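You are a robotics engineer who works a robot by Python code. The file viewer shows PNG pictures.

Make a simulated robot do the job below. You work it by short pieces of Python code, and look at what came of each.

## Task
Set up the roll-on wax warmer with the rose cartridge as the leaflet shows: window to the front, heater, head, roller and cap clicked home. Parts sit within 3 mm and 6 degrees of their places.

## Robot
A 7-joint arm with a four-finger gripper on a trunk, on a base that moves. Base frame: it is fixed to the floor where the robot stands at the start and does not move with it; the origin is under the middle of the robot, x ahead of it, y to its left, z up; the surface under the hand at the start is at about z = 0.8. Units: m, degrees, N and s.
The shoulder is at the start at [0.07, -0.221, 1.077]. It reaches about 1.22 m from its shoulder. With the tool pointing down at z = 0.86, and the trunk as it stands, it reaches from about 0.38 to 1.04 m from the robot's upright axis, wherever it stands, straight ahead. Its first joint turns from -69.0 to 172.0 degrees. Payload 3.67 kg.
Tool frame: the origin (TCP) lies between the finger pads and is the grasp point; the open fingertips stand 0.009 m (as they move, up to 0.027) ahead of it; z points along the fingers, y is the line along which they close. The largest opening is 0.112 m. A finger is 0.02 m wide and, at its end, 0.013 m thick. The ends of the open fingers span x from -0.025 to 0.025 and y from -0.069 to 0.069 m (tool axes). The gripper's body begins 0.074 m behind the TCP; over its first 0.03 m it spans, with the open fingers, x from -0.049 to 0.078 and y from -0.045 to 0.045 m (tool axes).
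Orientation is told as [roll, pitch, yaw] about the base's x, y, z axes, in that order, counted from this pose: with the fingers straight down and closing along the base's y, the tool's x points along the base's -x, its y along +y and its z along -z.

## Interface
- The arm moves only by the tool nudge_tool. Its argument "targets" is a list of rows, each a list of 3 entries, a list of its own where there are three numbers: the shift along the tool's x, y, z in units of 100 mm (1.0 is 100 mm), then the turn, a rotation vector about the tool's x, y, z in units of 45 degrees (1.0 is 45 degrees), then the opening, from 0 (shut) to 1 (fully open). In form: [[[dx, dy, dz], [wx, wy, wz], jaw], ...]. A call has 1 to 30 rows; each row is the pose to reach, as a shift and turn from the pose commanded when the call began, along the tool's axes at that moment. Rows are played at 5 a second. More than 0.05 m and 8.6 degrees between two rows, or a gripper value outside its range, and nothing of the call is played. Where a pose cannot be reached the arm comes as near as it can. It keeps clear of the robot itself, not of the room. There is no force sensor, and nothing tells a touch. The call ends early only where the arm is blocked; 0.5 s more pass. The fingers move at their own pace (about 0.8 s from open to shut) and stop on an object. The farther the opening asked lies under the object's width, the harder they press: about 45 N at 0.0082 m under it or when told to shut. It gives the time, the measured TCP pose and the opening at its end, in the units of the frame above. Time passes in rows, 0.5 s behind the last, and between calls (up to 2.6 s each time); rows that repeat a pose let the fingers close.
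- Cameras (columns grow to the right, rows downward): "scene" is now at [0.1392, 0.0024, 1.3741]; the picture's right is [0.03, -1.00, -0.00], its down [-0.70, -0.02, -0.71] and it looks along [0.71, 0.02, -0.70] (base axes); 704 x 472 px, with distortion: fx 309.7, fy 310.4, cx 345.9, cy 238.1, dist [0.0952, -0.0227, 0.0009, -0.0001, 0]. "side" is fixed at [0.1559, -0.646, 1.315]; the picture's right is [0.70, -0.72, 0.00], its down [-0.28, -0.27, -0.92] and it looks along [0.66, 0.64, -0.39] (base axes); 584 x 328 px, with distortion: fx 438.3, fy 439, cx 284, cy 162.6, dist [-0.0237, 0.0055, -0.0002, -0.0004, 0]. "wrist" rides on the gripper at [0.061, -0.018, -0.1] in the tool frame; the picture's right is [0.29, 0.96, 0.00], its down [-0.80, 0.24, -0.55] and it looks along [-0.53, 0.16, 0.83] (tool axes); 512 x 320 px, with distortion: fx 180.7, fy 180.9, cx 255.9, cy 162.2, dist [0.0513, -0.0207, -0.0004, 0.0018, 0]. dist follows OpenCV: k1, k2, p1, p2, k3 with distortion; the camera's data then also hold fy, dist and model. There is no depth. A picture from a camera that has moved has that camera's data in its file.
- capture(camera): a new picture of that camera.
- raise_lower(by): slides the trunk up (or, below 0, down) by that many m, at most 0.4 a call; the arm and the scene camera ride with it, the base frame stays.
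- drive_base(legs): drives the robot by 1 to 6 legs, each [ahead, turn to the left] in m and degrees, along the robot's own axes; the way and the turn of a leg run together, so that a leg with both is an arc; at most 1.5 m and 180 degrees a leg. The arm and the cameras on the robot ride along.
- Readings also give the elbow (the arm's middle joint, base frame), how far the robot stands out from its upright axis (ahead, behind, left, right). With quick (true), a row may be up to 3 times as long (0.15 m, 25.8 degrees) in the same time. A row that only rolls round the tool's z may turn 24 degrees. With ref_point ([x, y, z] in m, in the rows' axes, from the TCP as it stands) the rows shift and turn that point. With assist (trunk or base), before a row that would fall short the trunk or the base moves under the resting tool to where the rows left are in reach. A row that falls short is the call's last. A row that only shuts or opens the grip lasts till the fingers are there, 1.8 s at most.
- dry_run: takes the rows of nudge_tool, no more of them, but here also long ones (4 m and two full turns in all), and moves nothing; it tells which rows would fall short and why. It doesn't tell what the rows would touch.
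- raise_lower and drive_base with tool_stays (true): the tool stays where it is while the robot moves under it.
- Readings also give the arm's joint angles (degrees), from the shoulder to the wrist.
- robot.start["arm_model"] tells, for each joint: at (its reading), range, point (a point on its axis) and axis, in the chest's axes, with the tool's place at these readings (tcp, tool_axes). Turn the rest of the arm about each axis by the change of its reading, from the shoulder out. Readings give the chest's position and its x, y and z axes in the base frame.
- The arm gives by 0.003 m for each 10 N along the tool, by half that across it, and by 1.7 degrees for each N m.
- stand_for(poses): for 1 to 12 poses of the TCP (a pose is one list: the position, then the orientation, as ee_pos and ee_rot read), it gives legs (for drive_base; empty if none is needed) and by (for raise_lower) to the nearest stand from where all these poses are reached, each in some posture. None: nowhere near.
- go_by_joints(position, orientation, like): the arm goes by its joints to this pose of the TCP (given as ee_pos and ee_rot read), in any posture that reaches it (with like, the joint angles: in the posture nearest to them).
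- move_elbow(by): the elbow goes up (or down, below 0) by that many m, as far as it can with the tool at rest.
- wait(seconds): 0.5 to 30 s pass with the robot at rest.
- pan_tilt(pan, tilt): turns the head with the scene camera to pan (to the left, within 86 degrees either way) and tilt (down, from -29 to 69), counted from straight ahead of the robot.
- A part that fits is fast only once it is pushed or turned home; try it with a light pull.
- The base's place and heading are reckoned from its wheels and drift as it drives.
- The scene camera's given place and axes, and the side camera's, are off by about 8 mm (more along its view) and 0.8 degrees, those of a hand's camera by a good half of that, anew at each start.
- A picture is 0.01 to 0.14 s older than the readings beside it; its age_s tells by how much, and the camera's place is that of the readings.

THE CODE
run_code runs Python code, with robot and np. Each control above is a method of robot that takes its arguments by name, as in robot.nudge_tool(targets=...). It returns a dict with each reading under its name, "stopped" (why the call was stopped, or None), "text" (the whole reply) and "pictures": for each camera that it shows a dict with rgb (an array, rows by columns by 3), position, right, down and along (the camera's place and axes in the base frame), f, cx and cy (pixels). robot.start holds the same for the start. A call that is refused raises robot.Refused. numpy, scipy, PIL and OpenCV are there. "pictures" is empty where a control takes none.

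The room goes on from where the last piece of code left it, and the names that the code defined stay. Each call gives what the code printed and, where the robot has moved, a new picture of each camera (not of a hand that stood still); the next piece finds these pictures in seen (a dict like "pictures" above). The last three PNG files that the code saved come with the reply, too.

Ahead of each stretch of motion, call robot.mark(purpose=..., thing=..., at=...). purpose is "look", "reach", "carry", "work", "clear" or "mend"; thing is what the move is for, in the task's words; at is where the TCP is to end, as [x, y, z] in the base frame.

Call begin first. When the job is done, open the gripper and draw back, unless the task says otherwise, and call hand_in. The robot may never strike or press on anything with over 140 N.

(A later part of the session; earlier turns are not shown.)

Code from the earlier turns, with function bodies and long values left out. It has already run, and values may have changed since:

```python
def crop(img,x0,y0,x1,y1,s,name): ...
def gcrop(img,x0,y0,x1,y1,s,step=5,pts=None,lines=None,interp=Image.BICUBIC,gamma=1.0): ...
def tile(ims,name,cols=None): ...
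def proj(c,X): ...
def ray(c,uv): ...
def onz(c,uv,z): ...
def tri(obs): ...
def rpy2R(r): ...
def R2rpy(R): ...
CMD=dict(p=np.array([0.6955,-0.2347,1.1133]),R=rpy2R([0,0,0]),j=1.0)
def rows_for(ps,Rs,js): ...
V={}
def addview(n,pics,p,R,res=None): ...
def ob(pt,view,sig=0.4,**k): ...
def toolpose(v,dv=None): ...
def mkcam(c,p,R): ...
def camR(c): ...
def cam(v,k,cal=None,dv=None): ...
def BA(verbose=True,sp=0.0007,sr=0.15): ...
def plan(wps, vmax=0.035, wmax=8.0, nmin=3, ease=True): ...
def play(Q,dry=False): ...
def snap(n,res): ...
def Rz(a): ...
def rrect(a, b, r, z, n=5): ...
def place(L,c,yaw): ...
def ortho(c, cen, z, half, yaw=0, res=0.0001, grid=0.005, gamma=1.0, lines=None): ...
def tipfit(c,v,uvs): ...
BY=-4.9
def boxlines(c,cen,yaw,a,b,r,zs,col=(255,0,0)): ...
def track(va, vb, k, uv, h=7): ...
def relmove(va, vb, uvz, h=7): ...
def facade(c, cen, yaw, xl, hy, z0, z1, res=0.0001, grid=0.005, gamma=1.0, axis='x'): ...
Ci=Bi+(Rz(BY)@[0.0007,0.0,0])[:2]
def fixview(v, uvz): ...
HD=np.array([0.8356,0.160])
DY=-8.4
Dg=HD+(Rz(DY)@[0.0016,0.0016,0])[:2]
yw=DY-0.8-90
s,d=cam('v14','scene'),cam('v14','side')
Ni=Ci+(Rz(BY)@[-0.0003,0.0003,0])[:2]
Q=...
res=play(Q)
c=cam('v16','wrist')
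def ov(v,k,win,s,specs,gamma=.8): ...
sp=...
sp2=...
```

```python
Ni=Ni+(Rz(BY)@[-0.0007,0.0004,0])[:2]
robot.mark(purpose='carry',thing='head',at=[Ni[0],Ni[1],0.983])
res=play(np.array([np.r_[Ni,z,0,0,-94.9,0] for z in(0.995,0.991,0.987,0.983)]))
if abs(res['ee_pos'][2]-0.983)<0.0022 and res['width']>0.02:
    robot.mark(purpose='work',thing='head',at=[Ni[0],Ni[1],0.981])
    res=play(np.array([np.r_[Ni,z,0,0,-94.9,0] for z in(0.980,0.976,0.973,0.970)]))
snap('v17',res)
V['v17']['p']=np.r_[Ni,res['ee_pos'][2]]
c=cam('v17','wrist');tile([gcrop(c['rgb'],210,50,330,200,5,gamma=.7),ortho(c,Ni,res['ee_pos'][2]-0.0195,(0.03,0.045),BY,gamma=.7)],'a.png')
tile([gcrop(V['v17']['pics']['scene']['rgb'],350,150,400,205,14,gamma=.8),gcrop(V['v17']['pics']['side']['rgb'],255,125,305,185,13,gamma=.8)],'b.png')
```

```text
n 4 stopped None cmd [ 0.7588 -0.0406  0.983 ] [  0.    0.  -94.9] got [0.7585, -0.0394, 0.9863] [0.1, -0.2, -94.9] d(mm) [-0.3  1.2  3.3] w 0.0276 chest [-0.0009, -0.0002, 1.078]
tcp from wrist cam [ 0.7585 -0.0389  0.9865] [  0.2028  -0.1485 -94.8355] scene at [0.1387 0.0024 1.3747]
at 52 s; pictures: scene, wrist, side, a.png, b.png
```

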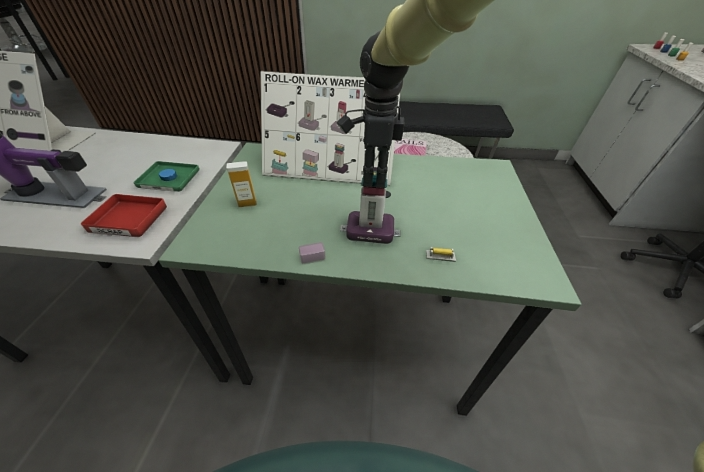

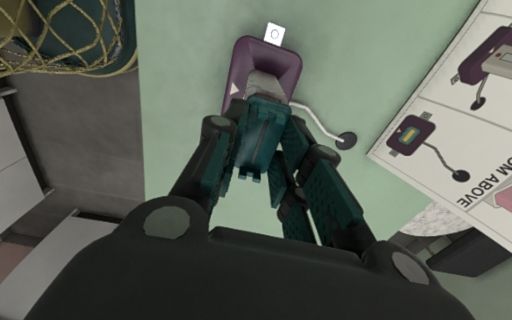

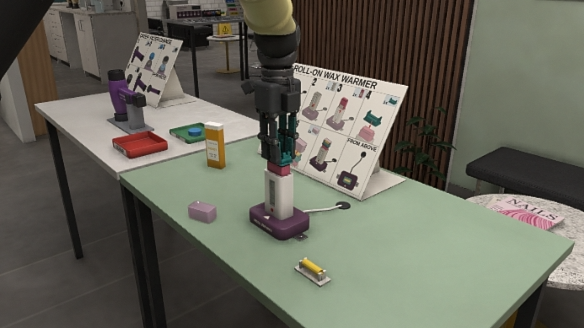

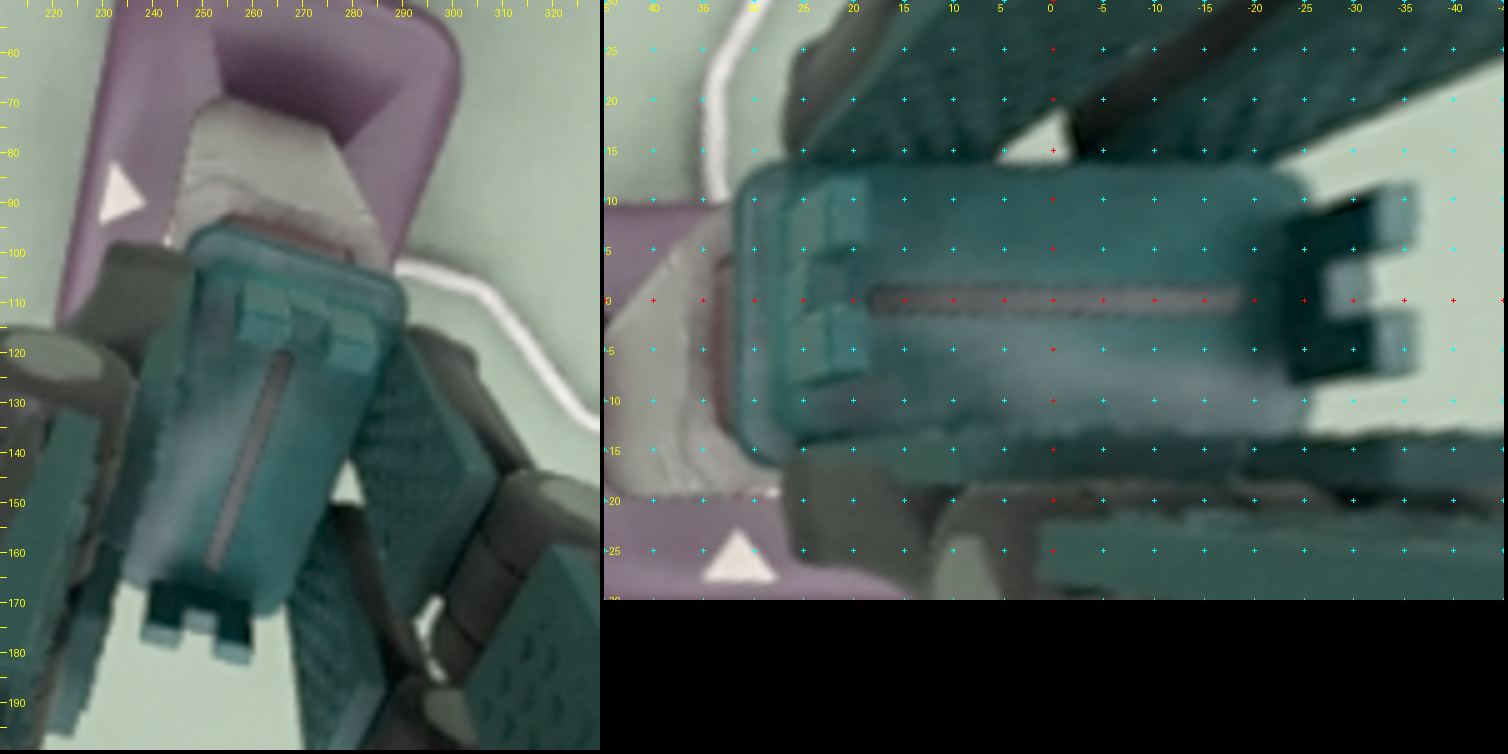

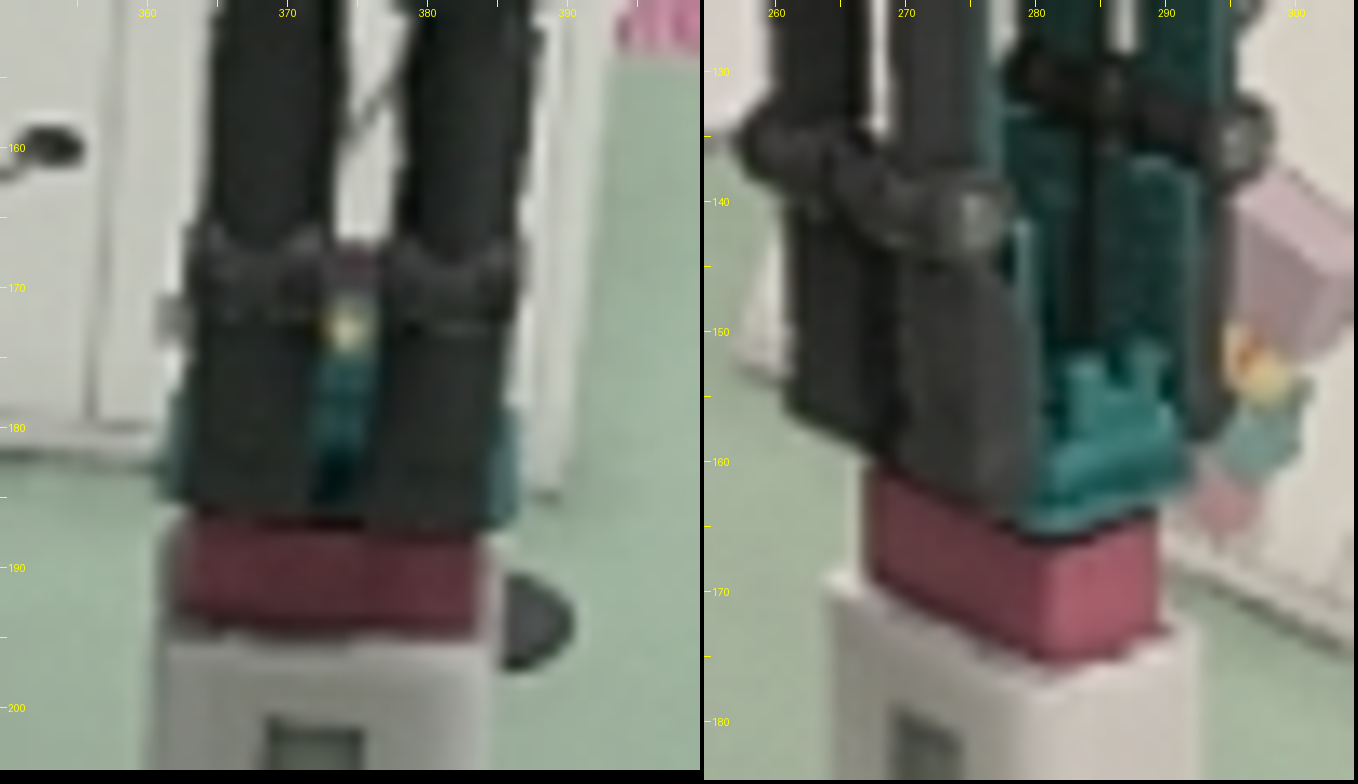

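```python
robot.mark(purpose='work',thing='head',at=[Ni[0],Ni[1],0.981])
res=play(np.array([np.r_[Ni,z,0,0,-94.9,0] for z in(0.980,0.977,0.974,0.972)]))
snap('v18',res)
V['v18']['p']=np.r_[Ni,res['ee_pos'][2]]
c=cam('v18','wrist');tile([gcrop(c['rgb'],210,50,330,200,5,gamma=.7),ortho(c,Ni,res['ee_pos'][2]-0.0195,(0.03,0.045),BY,gamma=.7)],'a.png')
tile([gcrop(V['v18']['pics']['scene']['rgb'],350,150,400,205,14,gamma=.8),gcrop(V['v18']['pics']['side']['rgb'],255,125,305,185,13,gamma=.8)],'b.png')
pts=[(274,34,.80),(268,22,.80),(286,29,.80),(246,36,.825),(301,60,.825),(366,154,.80),(346,140,.80),(234,89,.83),(405,135,.83)]
print(relmove('v17','v18',pts))
```

```text
n 4 stopped None cmd [ 0.7588 -0.0406  0.972 ] [  0.    0.  -94.9] got [0.7581, -0.0401, 0.9823] [0.4, 0.0, -94.8] d(mm) [-0.7  0.5 10.3] w 0.0276 chest [-0.0013, -0.0004, 1.0768]
tcp from wrist cam [ 0.7576 -0.0385  0.9821] [  0.3285  -0.0019 -94.8388] scene at [0.1377 0.0024 1.3748]
(array([-0.11,  0.11, -4.47]), array([ 0.01, -0.07,  0.07]), array([-0.1, -0. , -0. , -0. ,  0. ,  0. ,  0.1,  0. , -0.1,  0. , -0. , -0.1, -0. ,  0. , -0. , -0.1,  0.1,  0. ]))
at 53 s; pictures: scene, wrist, side, a.png, b.png
```

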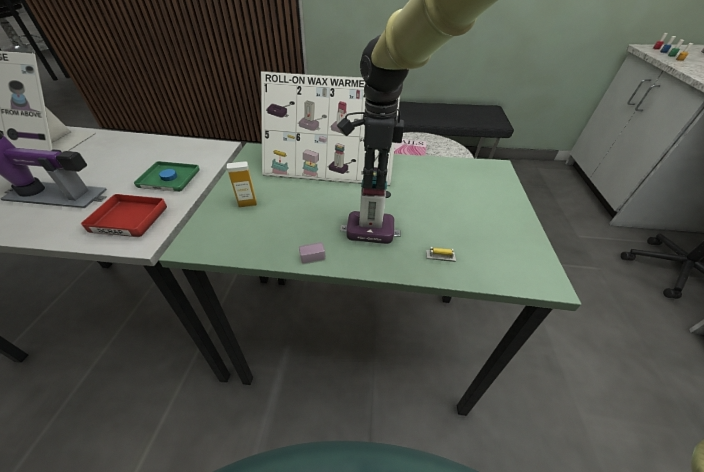

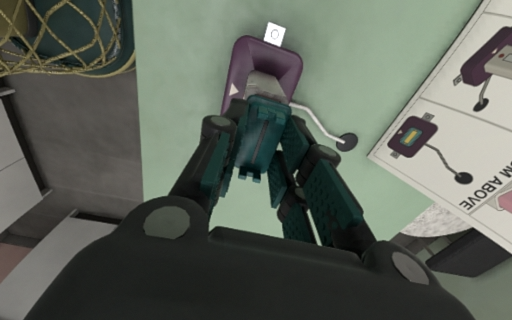

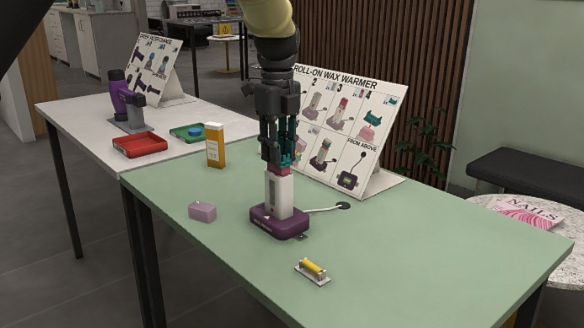

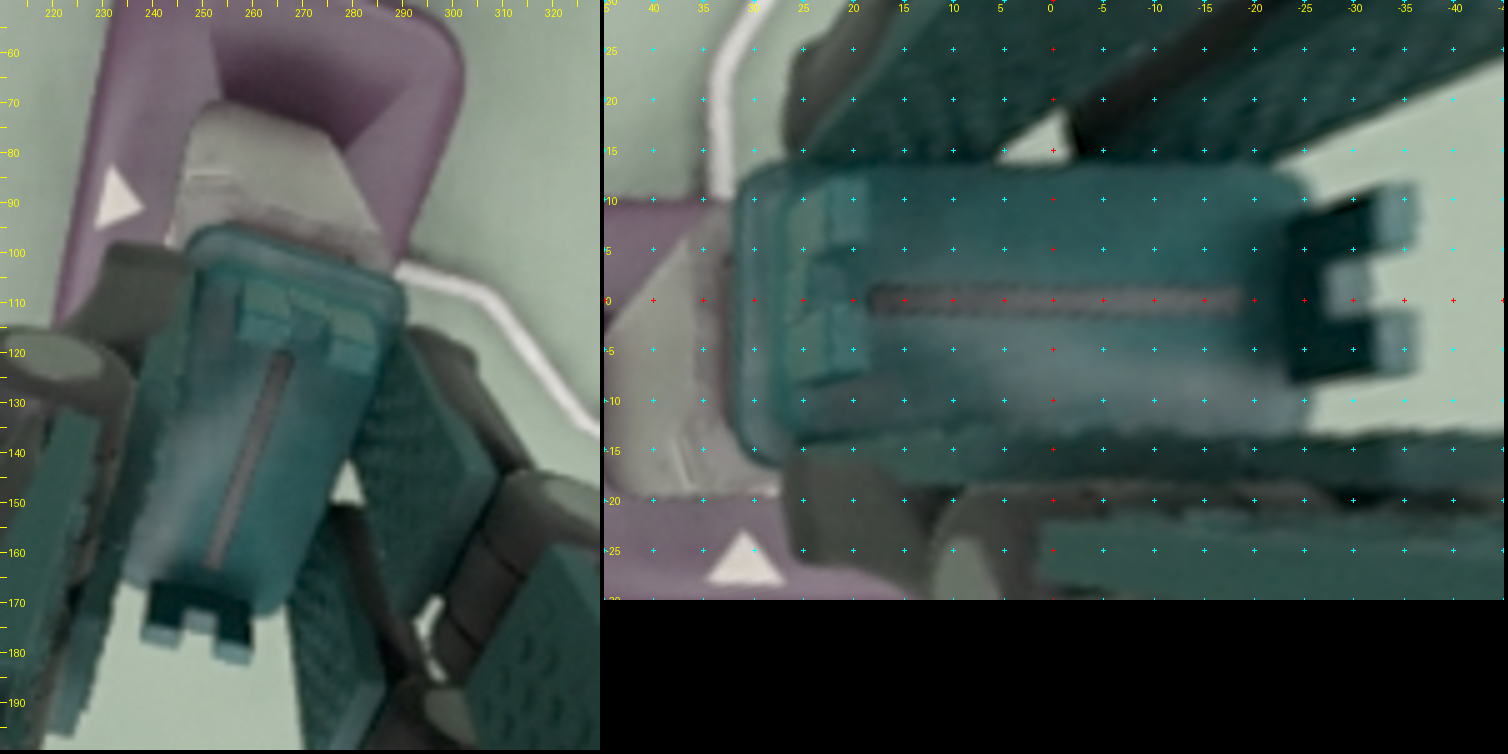

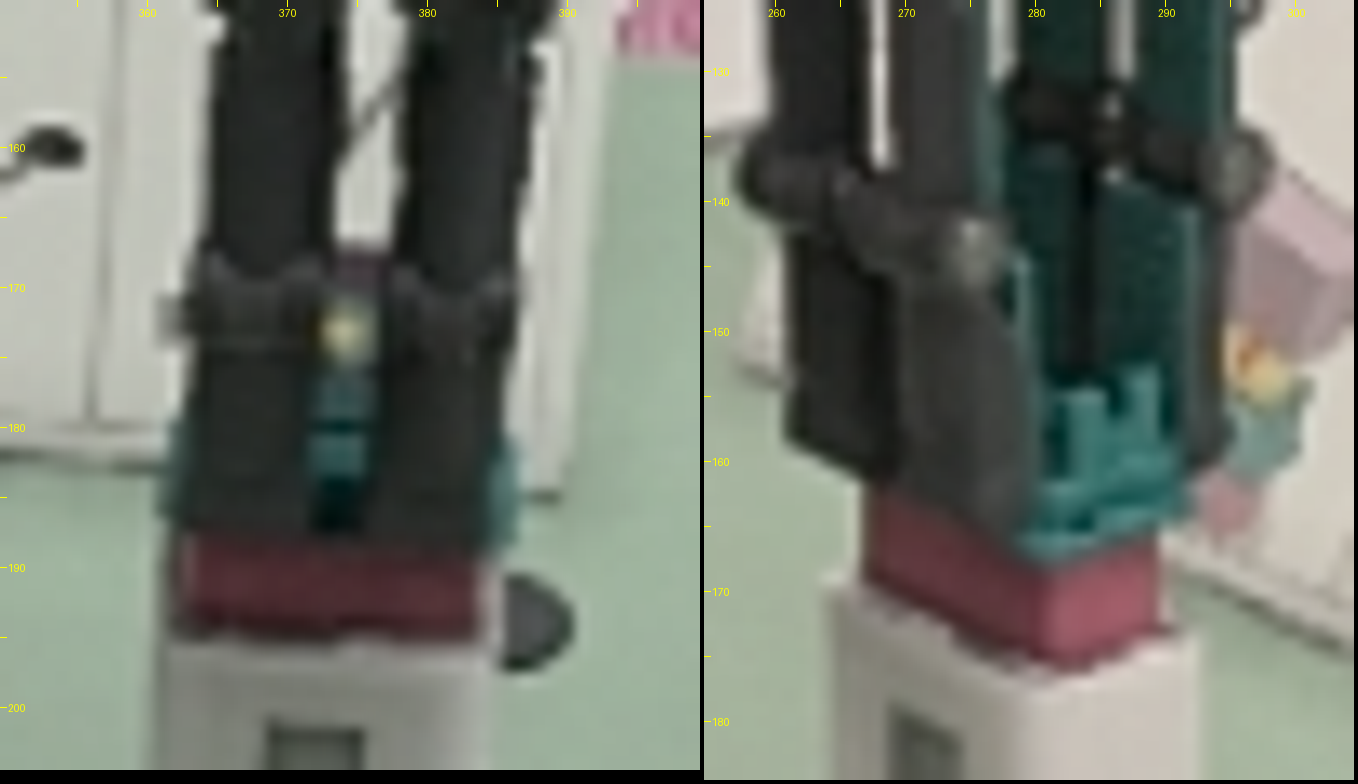

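```python
RC=np.array([0.6748,-0.2144]);RY=-4.7
vs=[('v0','wrist'),('v4','wrist'),('v2','wrist'),('v0','side'),('v0','scene'),('v6','wrist')]
tile([ortho(cam(v,k),RC,0.821,(0.02,0.04),RY,res=0.0001) for v,k in vs],'a.png',2)
def cyl(cen,yaw,z,r,hl,n=24):
    t=np.linspace(0,2*np.pi,n+1)
    return [place(np.c_[r*np.cos(t),np.full(n+1,s*hl),z+r*np.sin(t)],cen[:2],yaw) for s in(-1,1)]
def win(c,X,h):
    u=proj(c,X)[0];return (int(u[0]-h),int(u[1]-h),int(u[0]+h),int(u[1]+h))
ims=[]
for v,k in vs:
    c=cam(v,k);h=32 if k=='wrist' and v!='v0' else 22
    ims.append(gcrop(c['rgb'],*win(c,np.r_[RC,0.815],h),int(290/h),lines=[proj(c,L) for L in cyl(RC,RY,0.818,0.007,0.021)]))
tile(ims,'b.png',3)
```

```text
at 53 s; pictures: a.png, b.png
```

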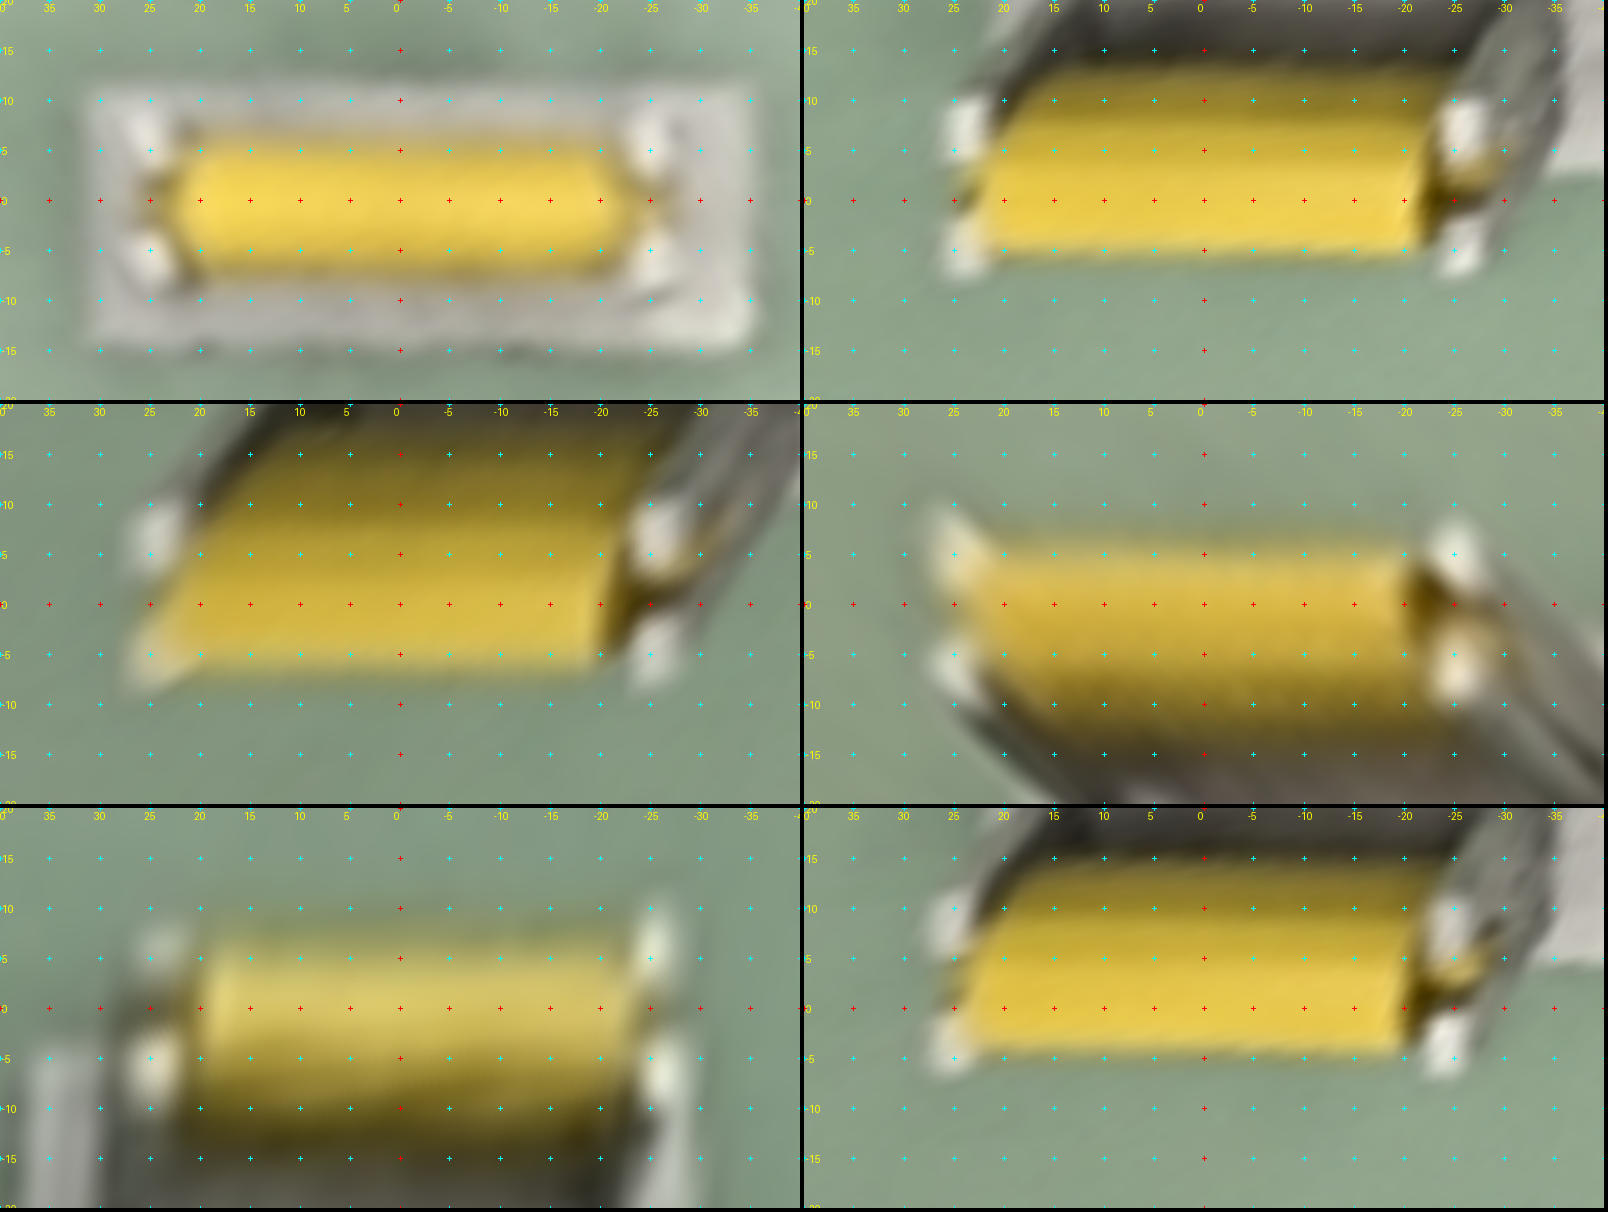

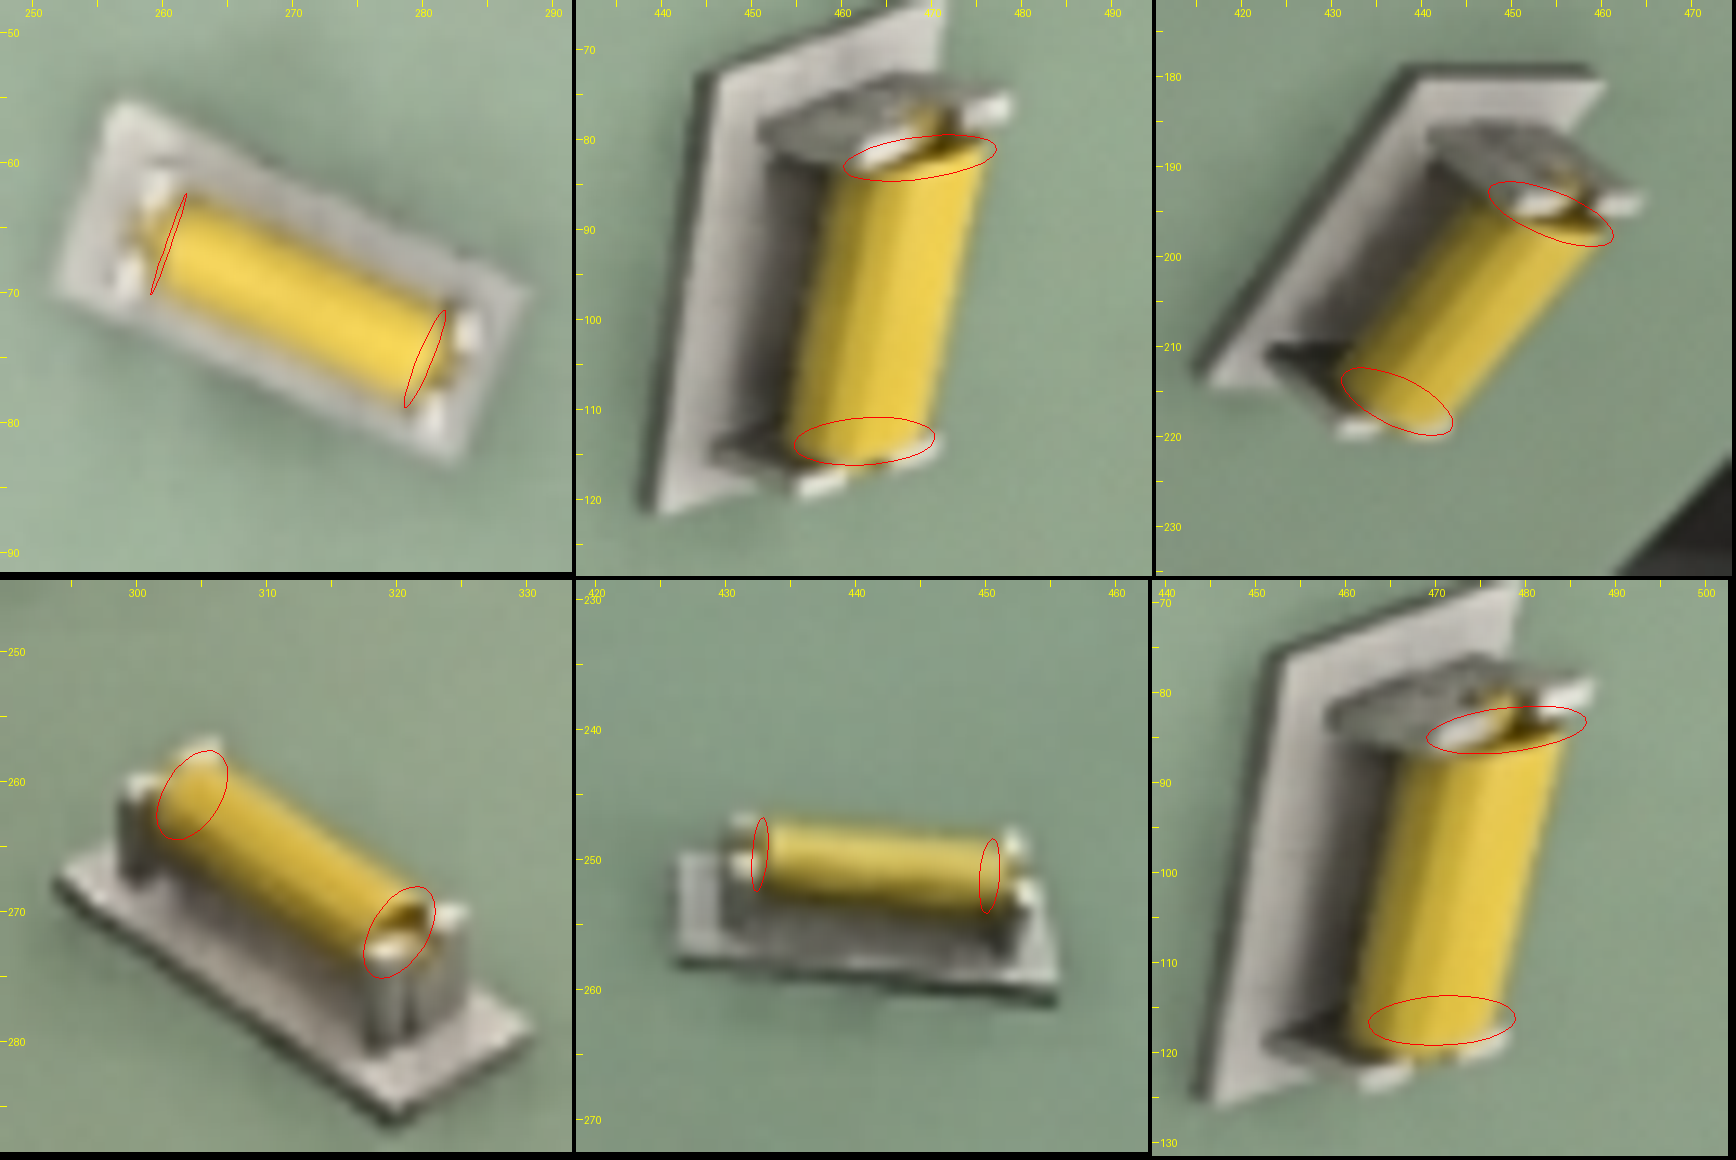

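```python
Rh=RC+(Rz(RY)@[0.0,-0.024,0])[:2]
robot.mark(purpose='clear',thing='head',at=[Ni[0],Ni[1],1.018])
res=play(np.array([np.r_[Ni,0.978,0,0,-94.9,0],np.r_[Ni,0.9815,0,0,-94.9,0],np.r_[Ni,0.9815,0,0,-94.9,0.44]]))
robot.mark(purpose='reach',thing='roller',at=[Rh[0],Rh[1],0.868])
Q=plan([([Ni[0],Ni[1]-0.003,1.016],[0,0,-94.9],0.44),([0.725,-0.13,1.015],[0,0,-94.8],0.42),([Rh[0]+0.004,Rh[1]+0.010,0.93],[0,0,RY-90],0.38),([Rh[0],Rh[1],0.868],[0,0,RY-90],0.38)],vmax=0.03)
res=play(Q);snap('v19',res)
c=cam('v19','wrist');tile([gcrop(c['rgb'],220,35,320,150,8,gamma=.8),ortho(c,RC,0.8215,(0.025,0.04),RY,gamma=.8)],'a.png')
tile([gcrop(V['v19']['pics']['scene']['rgb'],350,160,400,205,14),gcrop(V['v19']['pics']['side']['rgb'],255,140,305,185,14)],'b.png')
```

```text
n 3 stopped None cmd [ 0.7588 -0.0406  0.9815] [  0.    0.  -94.9] got [0.7585, -0.0402, 0.9822] [-0.3, -0.2, -94.8] d(mm) [-0.3  0.4  0.7] w 0.0497 chest [0.0003, -0.0008, 1.0773]
n 14 stopped None cmd [ 0.6728 -0.2383  0.868 ] [  0.    0.  -94.7] got [0.6726, -0.237, 0.867] [0.0, -0.2, -94.8] d(mm) [-0.2  1.3 -1. ] w 0.0429 chest [0.0002, -0.0012, 1.0768]
tcp from wrist cam [ 0.6714 -0.2357  0.8673] [  0.0053  -0.1926 -94.9389] scene at [0.1393 0.002  1.3739]
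at 57 s; pictures: scene, wrist, side, a.png, b.png
```

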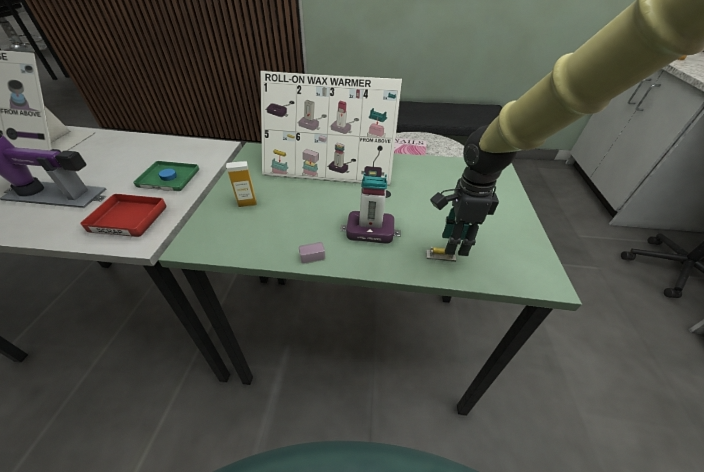

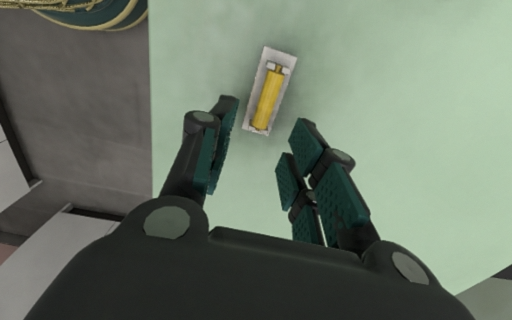

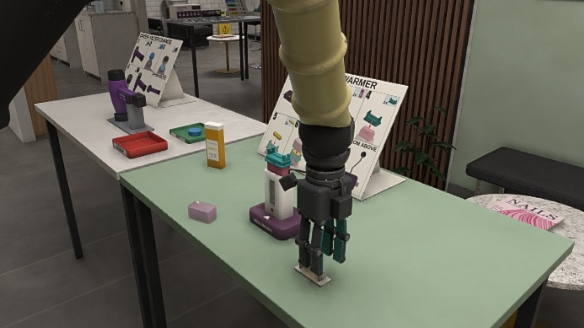

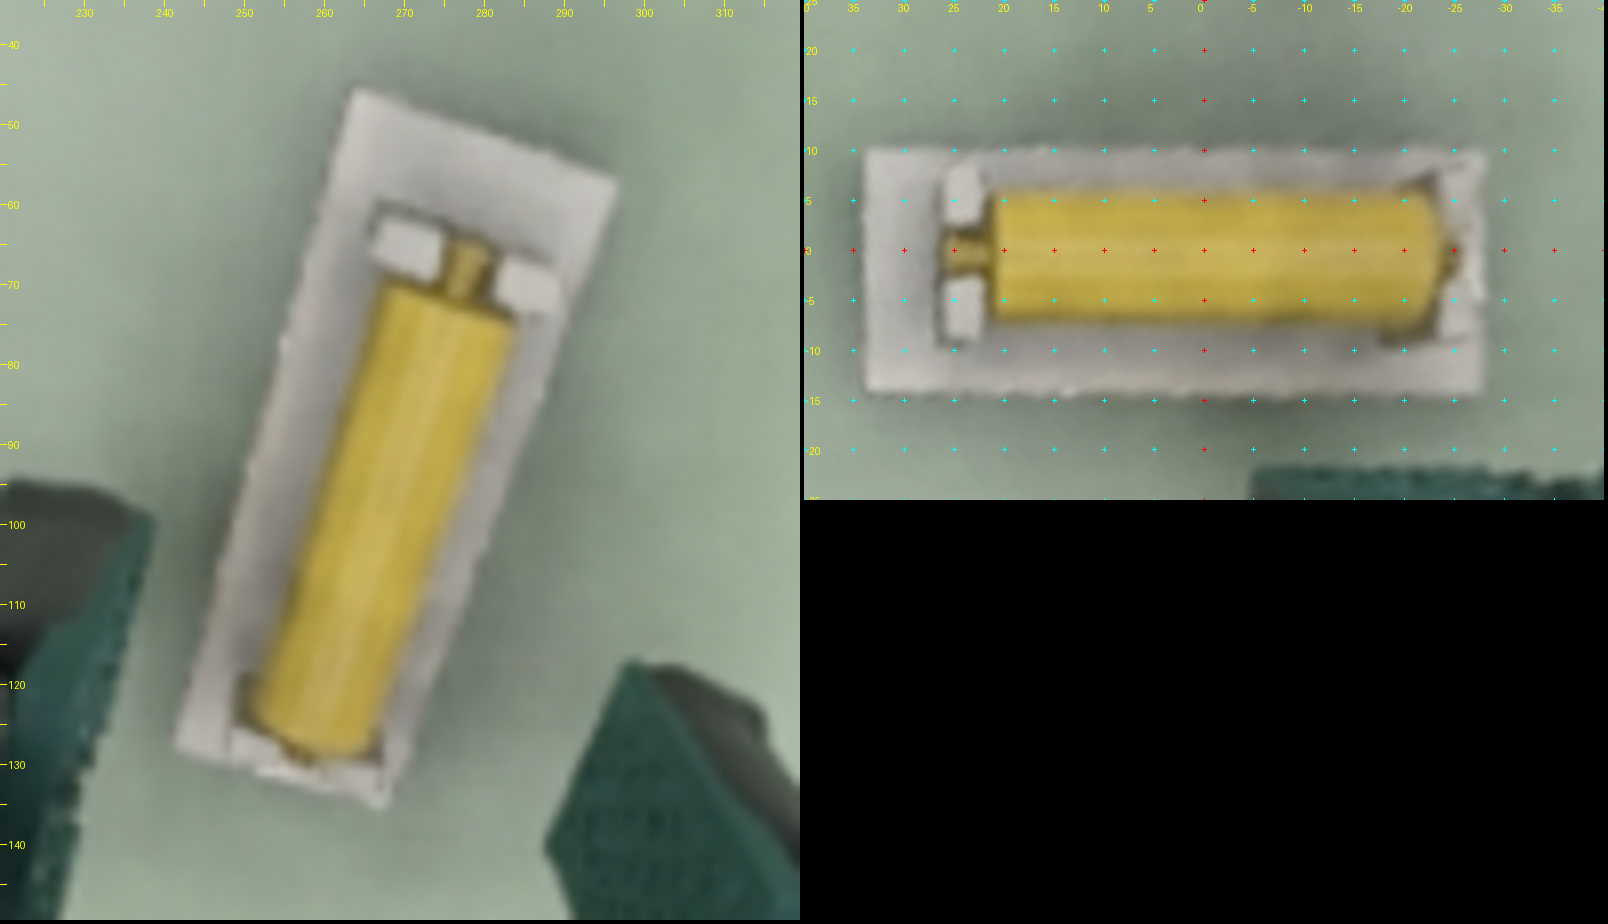

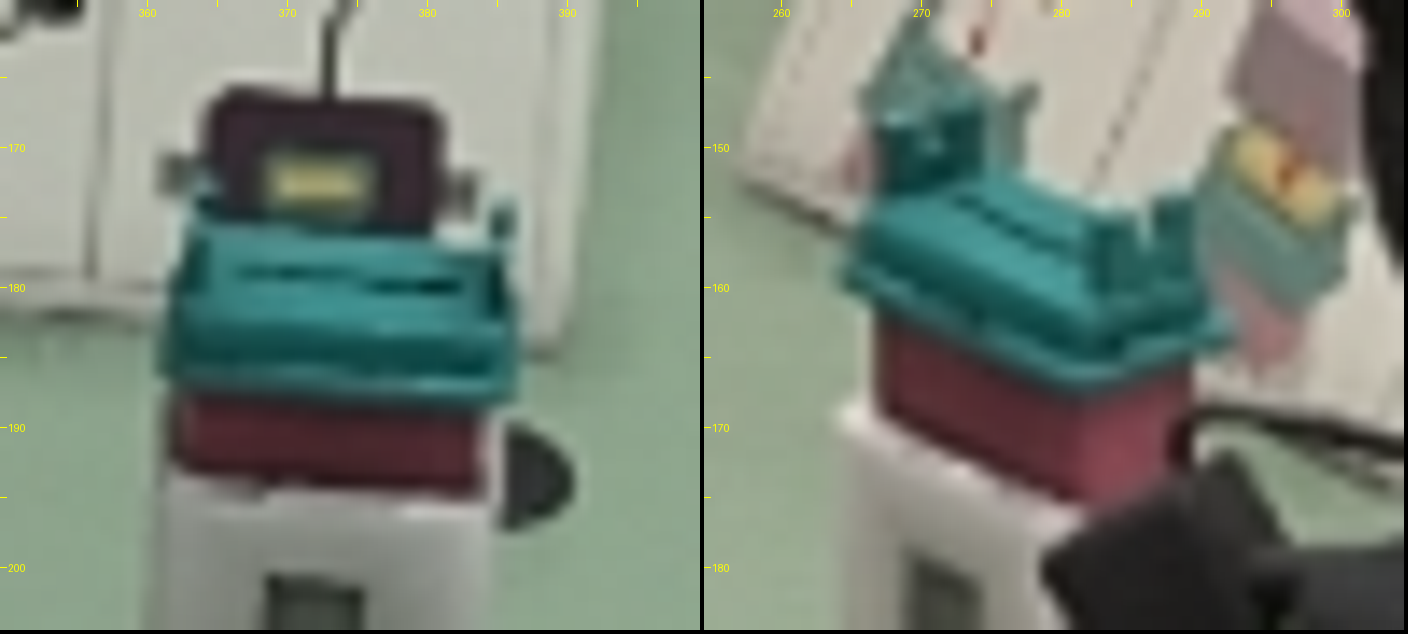

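```python
RCt=RC+(Rz(RY)@[-0.0003,-0.0008,0])[:2]
Rg=RCt+(Rz(RY)@[0.0,-0.024,0])[:2]
robot.mark(purpose='reach',thing='roller',at=[Rg[0],Rg[1],0.8383])
Q=plan([([Rg[0],Rg[1],0.8383],[0,0,RY-90],0.27)],vmax=0.012)
Q=np.vstack([Q,Q[-1],np.r_[Q[-1,:6],0.0],np.r_[Q[-1,:6],0.0]])
res=play(Q);snap('v20',res)
c=cam('v20','wrist');tile([gcrop(c['rgb'],215,40,335,215,5,gamma=.7),ortho(c,RCt,0.8215,(0.025,0.04),RY,gamma=.7)],'a.png')
tile([gcrop(V['v20']['pics']['scene']['rgb'],420,220,480,275,12,gamma=.7),gcrop(V['v20']['pics']['side']['rgb'],288,235,348,295,12,gamma=.7)],'b.png')
```

```text
n 7 stopped None cmd [ 0.6725 -0.2391  0.8383] [  0.    0.  -94.7] got [0.6718, -0.2389, 0.8374] [-0.1, -0.1, -94.8] d(mm) [-0.7  0.2 -0.9] w 0.0136 chest [0.0002, -0.001, 1.0768]
tcp from wrist cam [ 0.6713 -0.2379  0.8377] [  0.0836  -0.1157 -94.9092] scene at [0.1393 0.0023 1.3739]
at 59 s; pictures: scene, wrist, side, a.png, b.png
```

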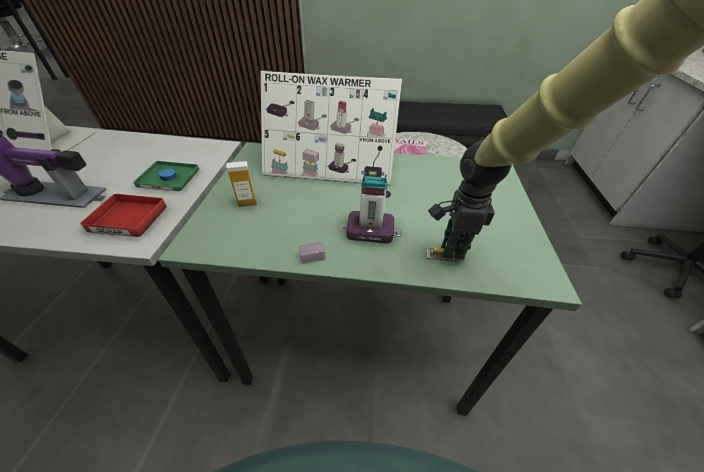

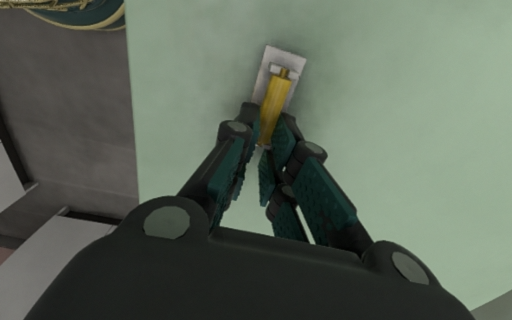

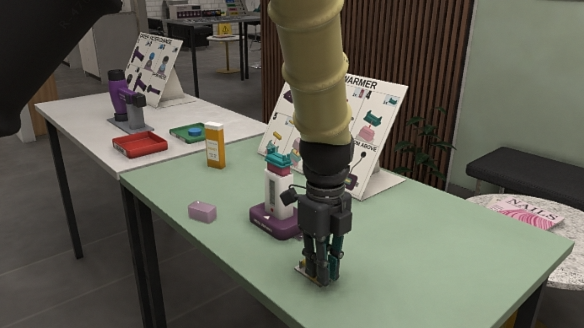

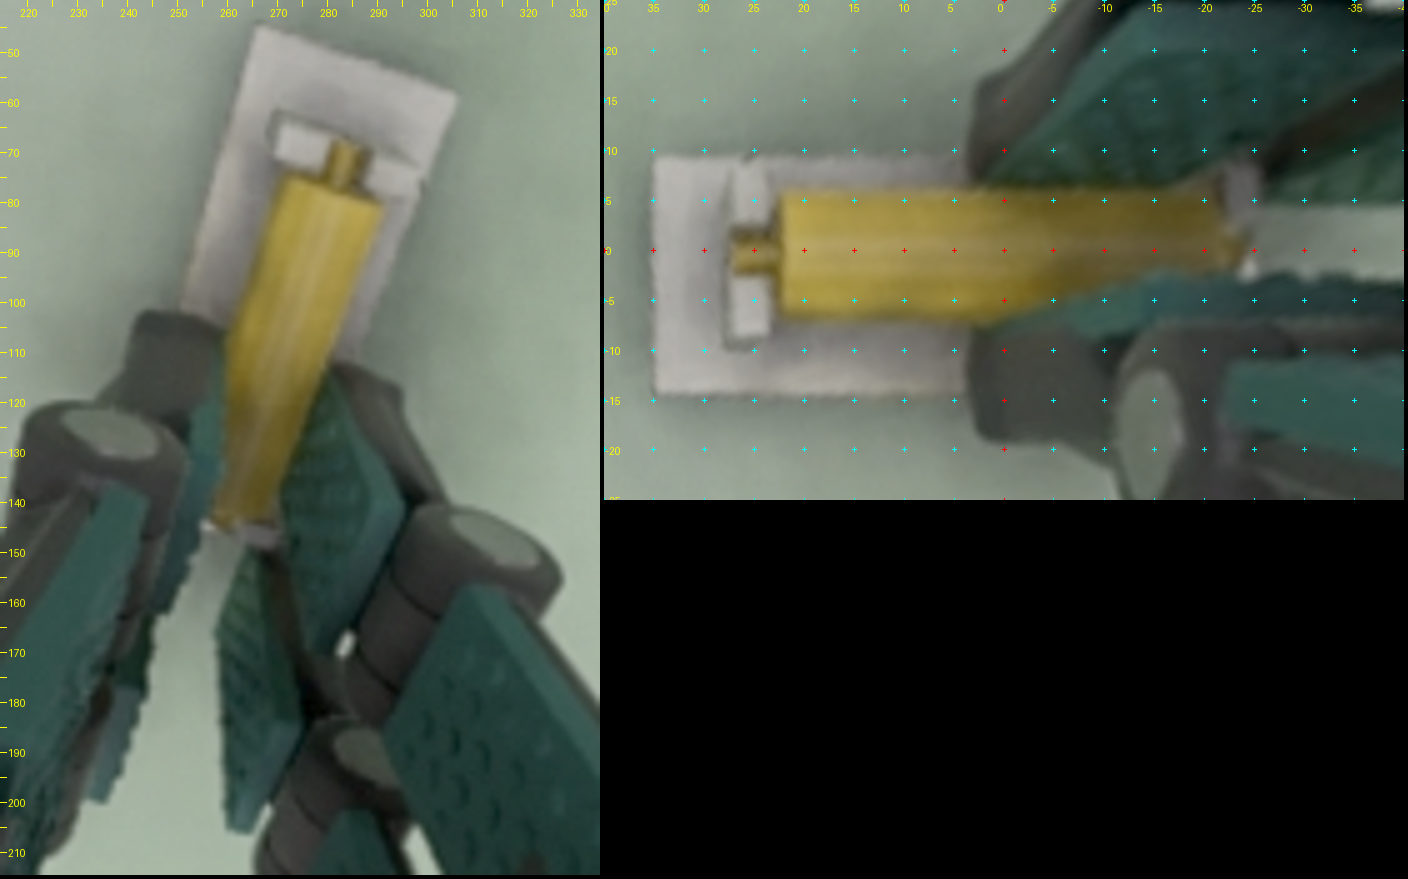

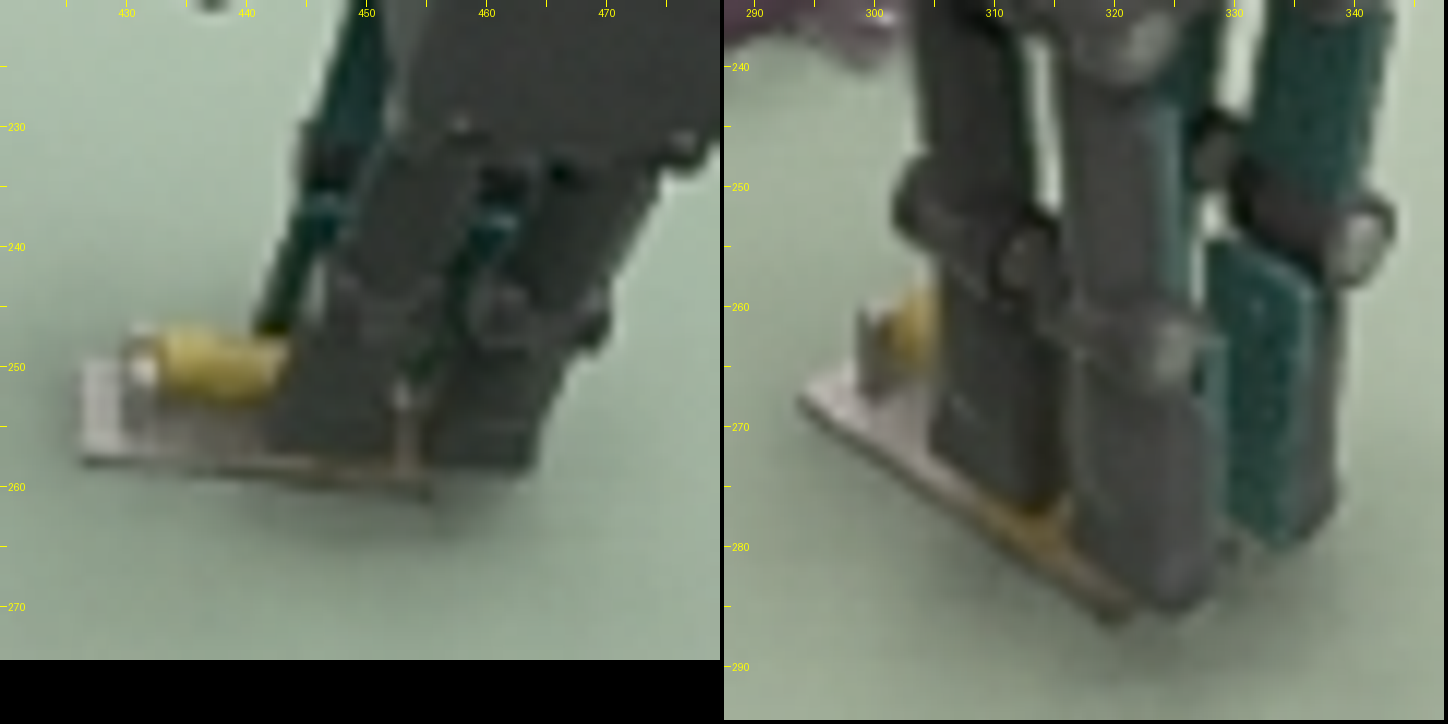

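```python
Ri=Ni+(Rz(BY)@[0.0,-0.0244,0])[:2]
robot.mark(purpose='carry',thing='roller',at=[Ri[0],Ri[1],1.009])
Q1=np.array([np.r_[Rg,z,0,0,RY-90,0] for z in(0.841,0.847,0.856)])
sv=dict(CMD);CMD.update(p=np.r_[Rg,0.856])
Q2=plan([([Rg[0]+0.003,Rg[1]+0.005,0.89],[0,0,RY-90],0),([0.705,-0.18,0.99],[0,0,-94.8],0),([Ri[0]-0.008,Ri[1]-0.018,1.027],[0,0,-94.9],0),([Ri[0],Ri[1],1.009],[0,0,-94.9],0)],vmax=0.027)
CMD.update(sv);Q2=Q2[1:]
res=play(np.vstack([Q1,Q2]));snap('v21',res)
c=cam('v21','wrist');tile([gcrop(c['rgb'],215,40,335,215,5,gamma=.7),ortho(c,Ni,0.9765,(0.025,0.04),BY,gamma=.7),ortho(c,Ni,0.988,(0.025,0.04),BY,gamma=.7)],'a.png',2)
tile([gcrop(V['v21']['pics']['scene']['rgb'],350,150,405,200,14,gamma=.8),gcrop(V['v21']['pics']['side']['rgb'],255,125,315,180,13,gamma=.8)],'b.png')
```

```text
n 14 stopped None cmd [ 0.7567 -0.0649  1.009 ] [  0.    0.  -94.9] got [0.7585, -0.065, 1.009] [-0.1, -0.1, -94.8] d(mm) [ 1.8 -0.1  0. ] w 0.0136 chest [0.0001, -0.0001, 1.0765]
tcp from wrist cam [ 0.7566 -0.0631  1.0089] [ -0.0434  -0.0475 -94.9269] scene at [0.1392 0.0024 1.3735]
at 62 s; pictures: scene, wrist, side, a.png, b.png
```

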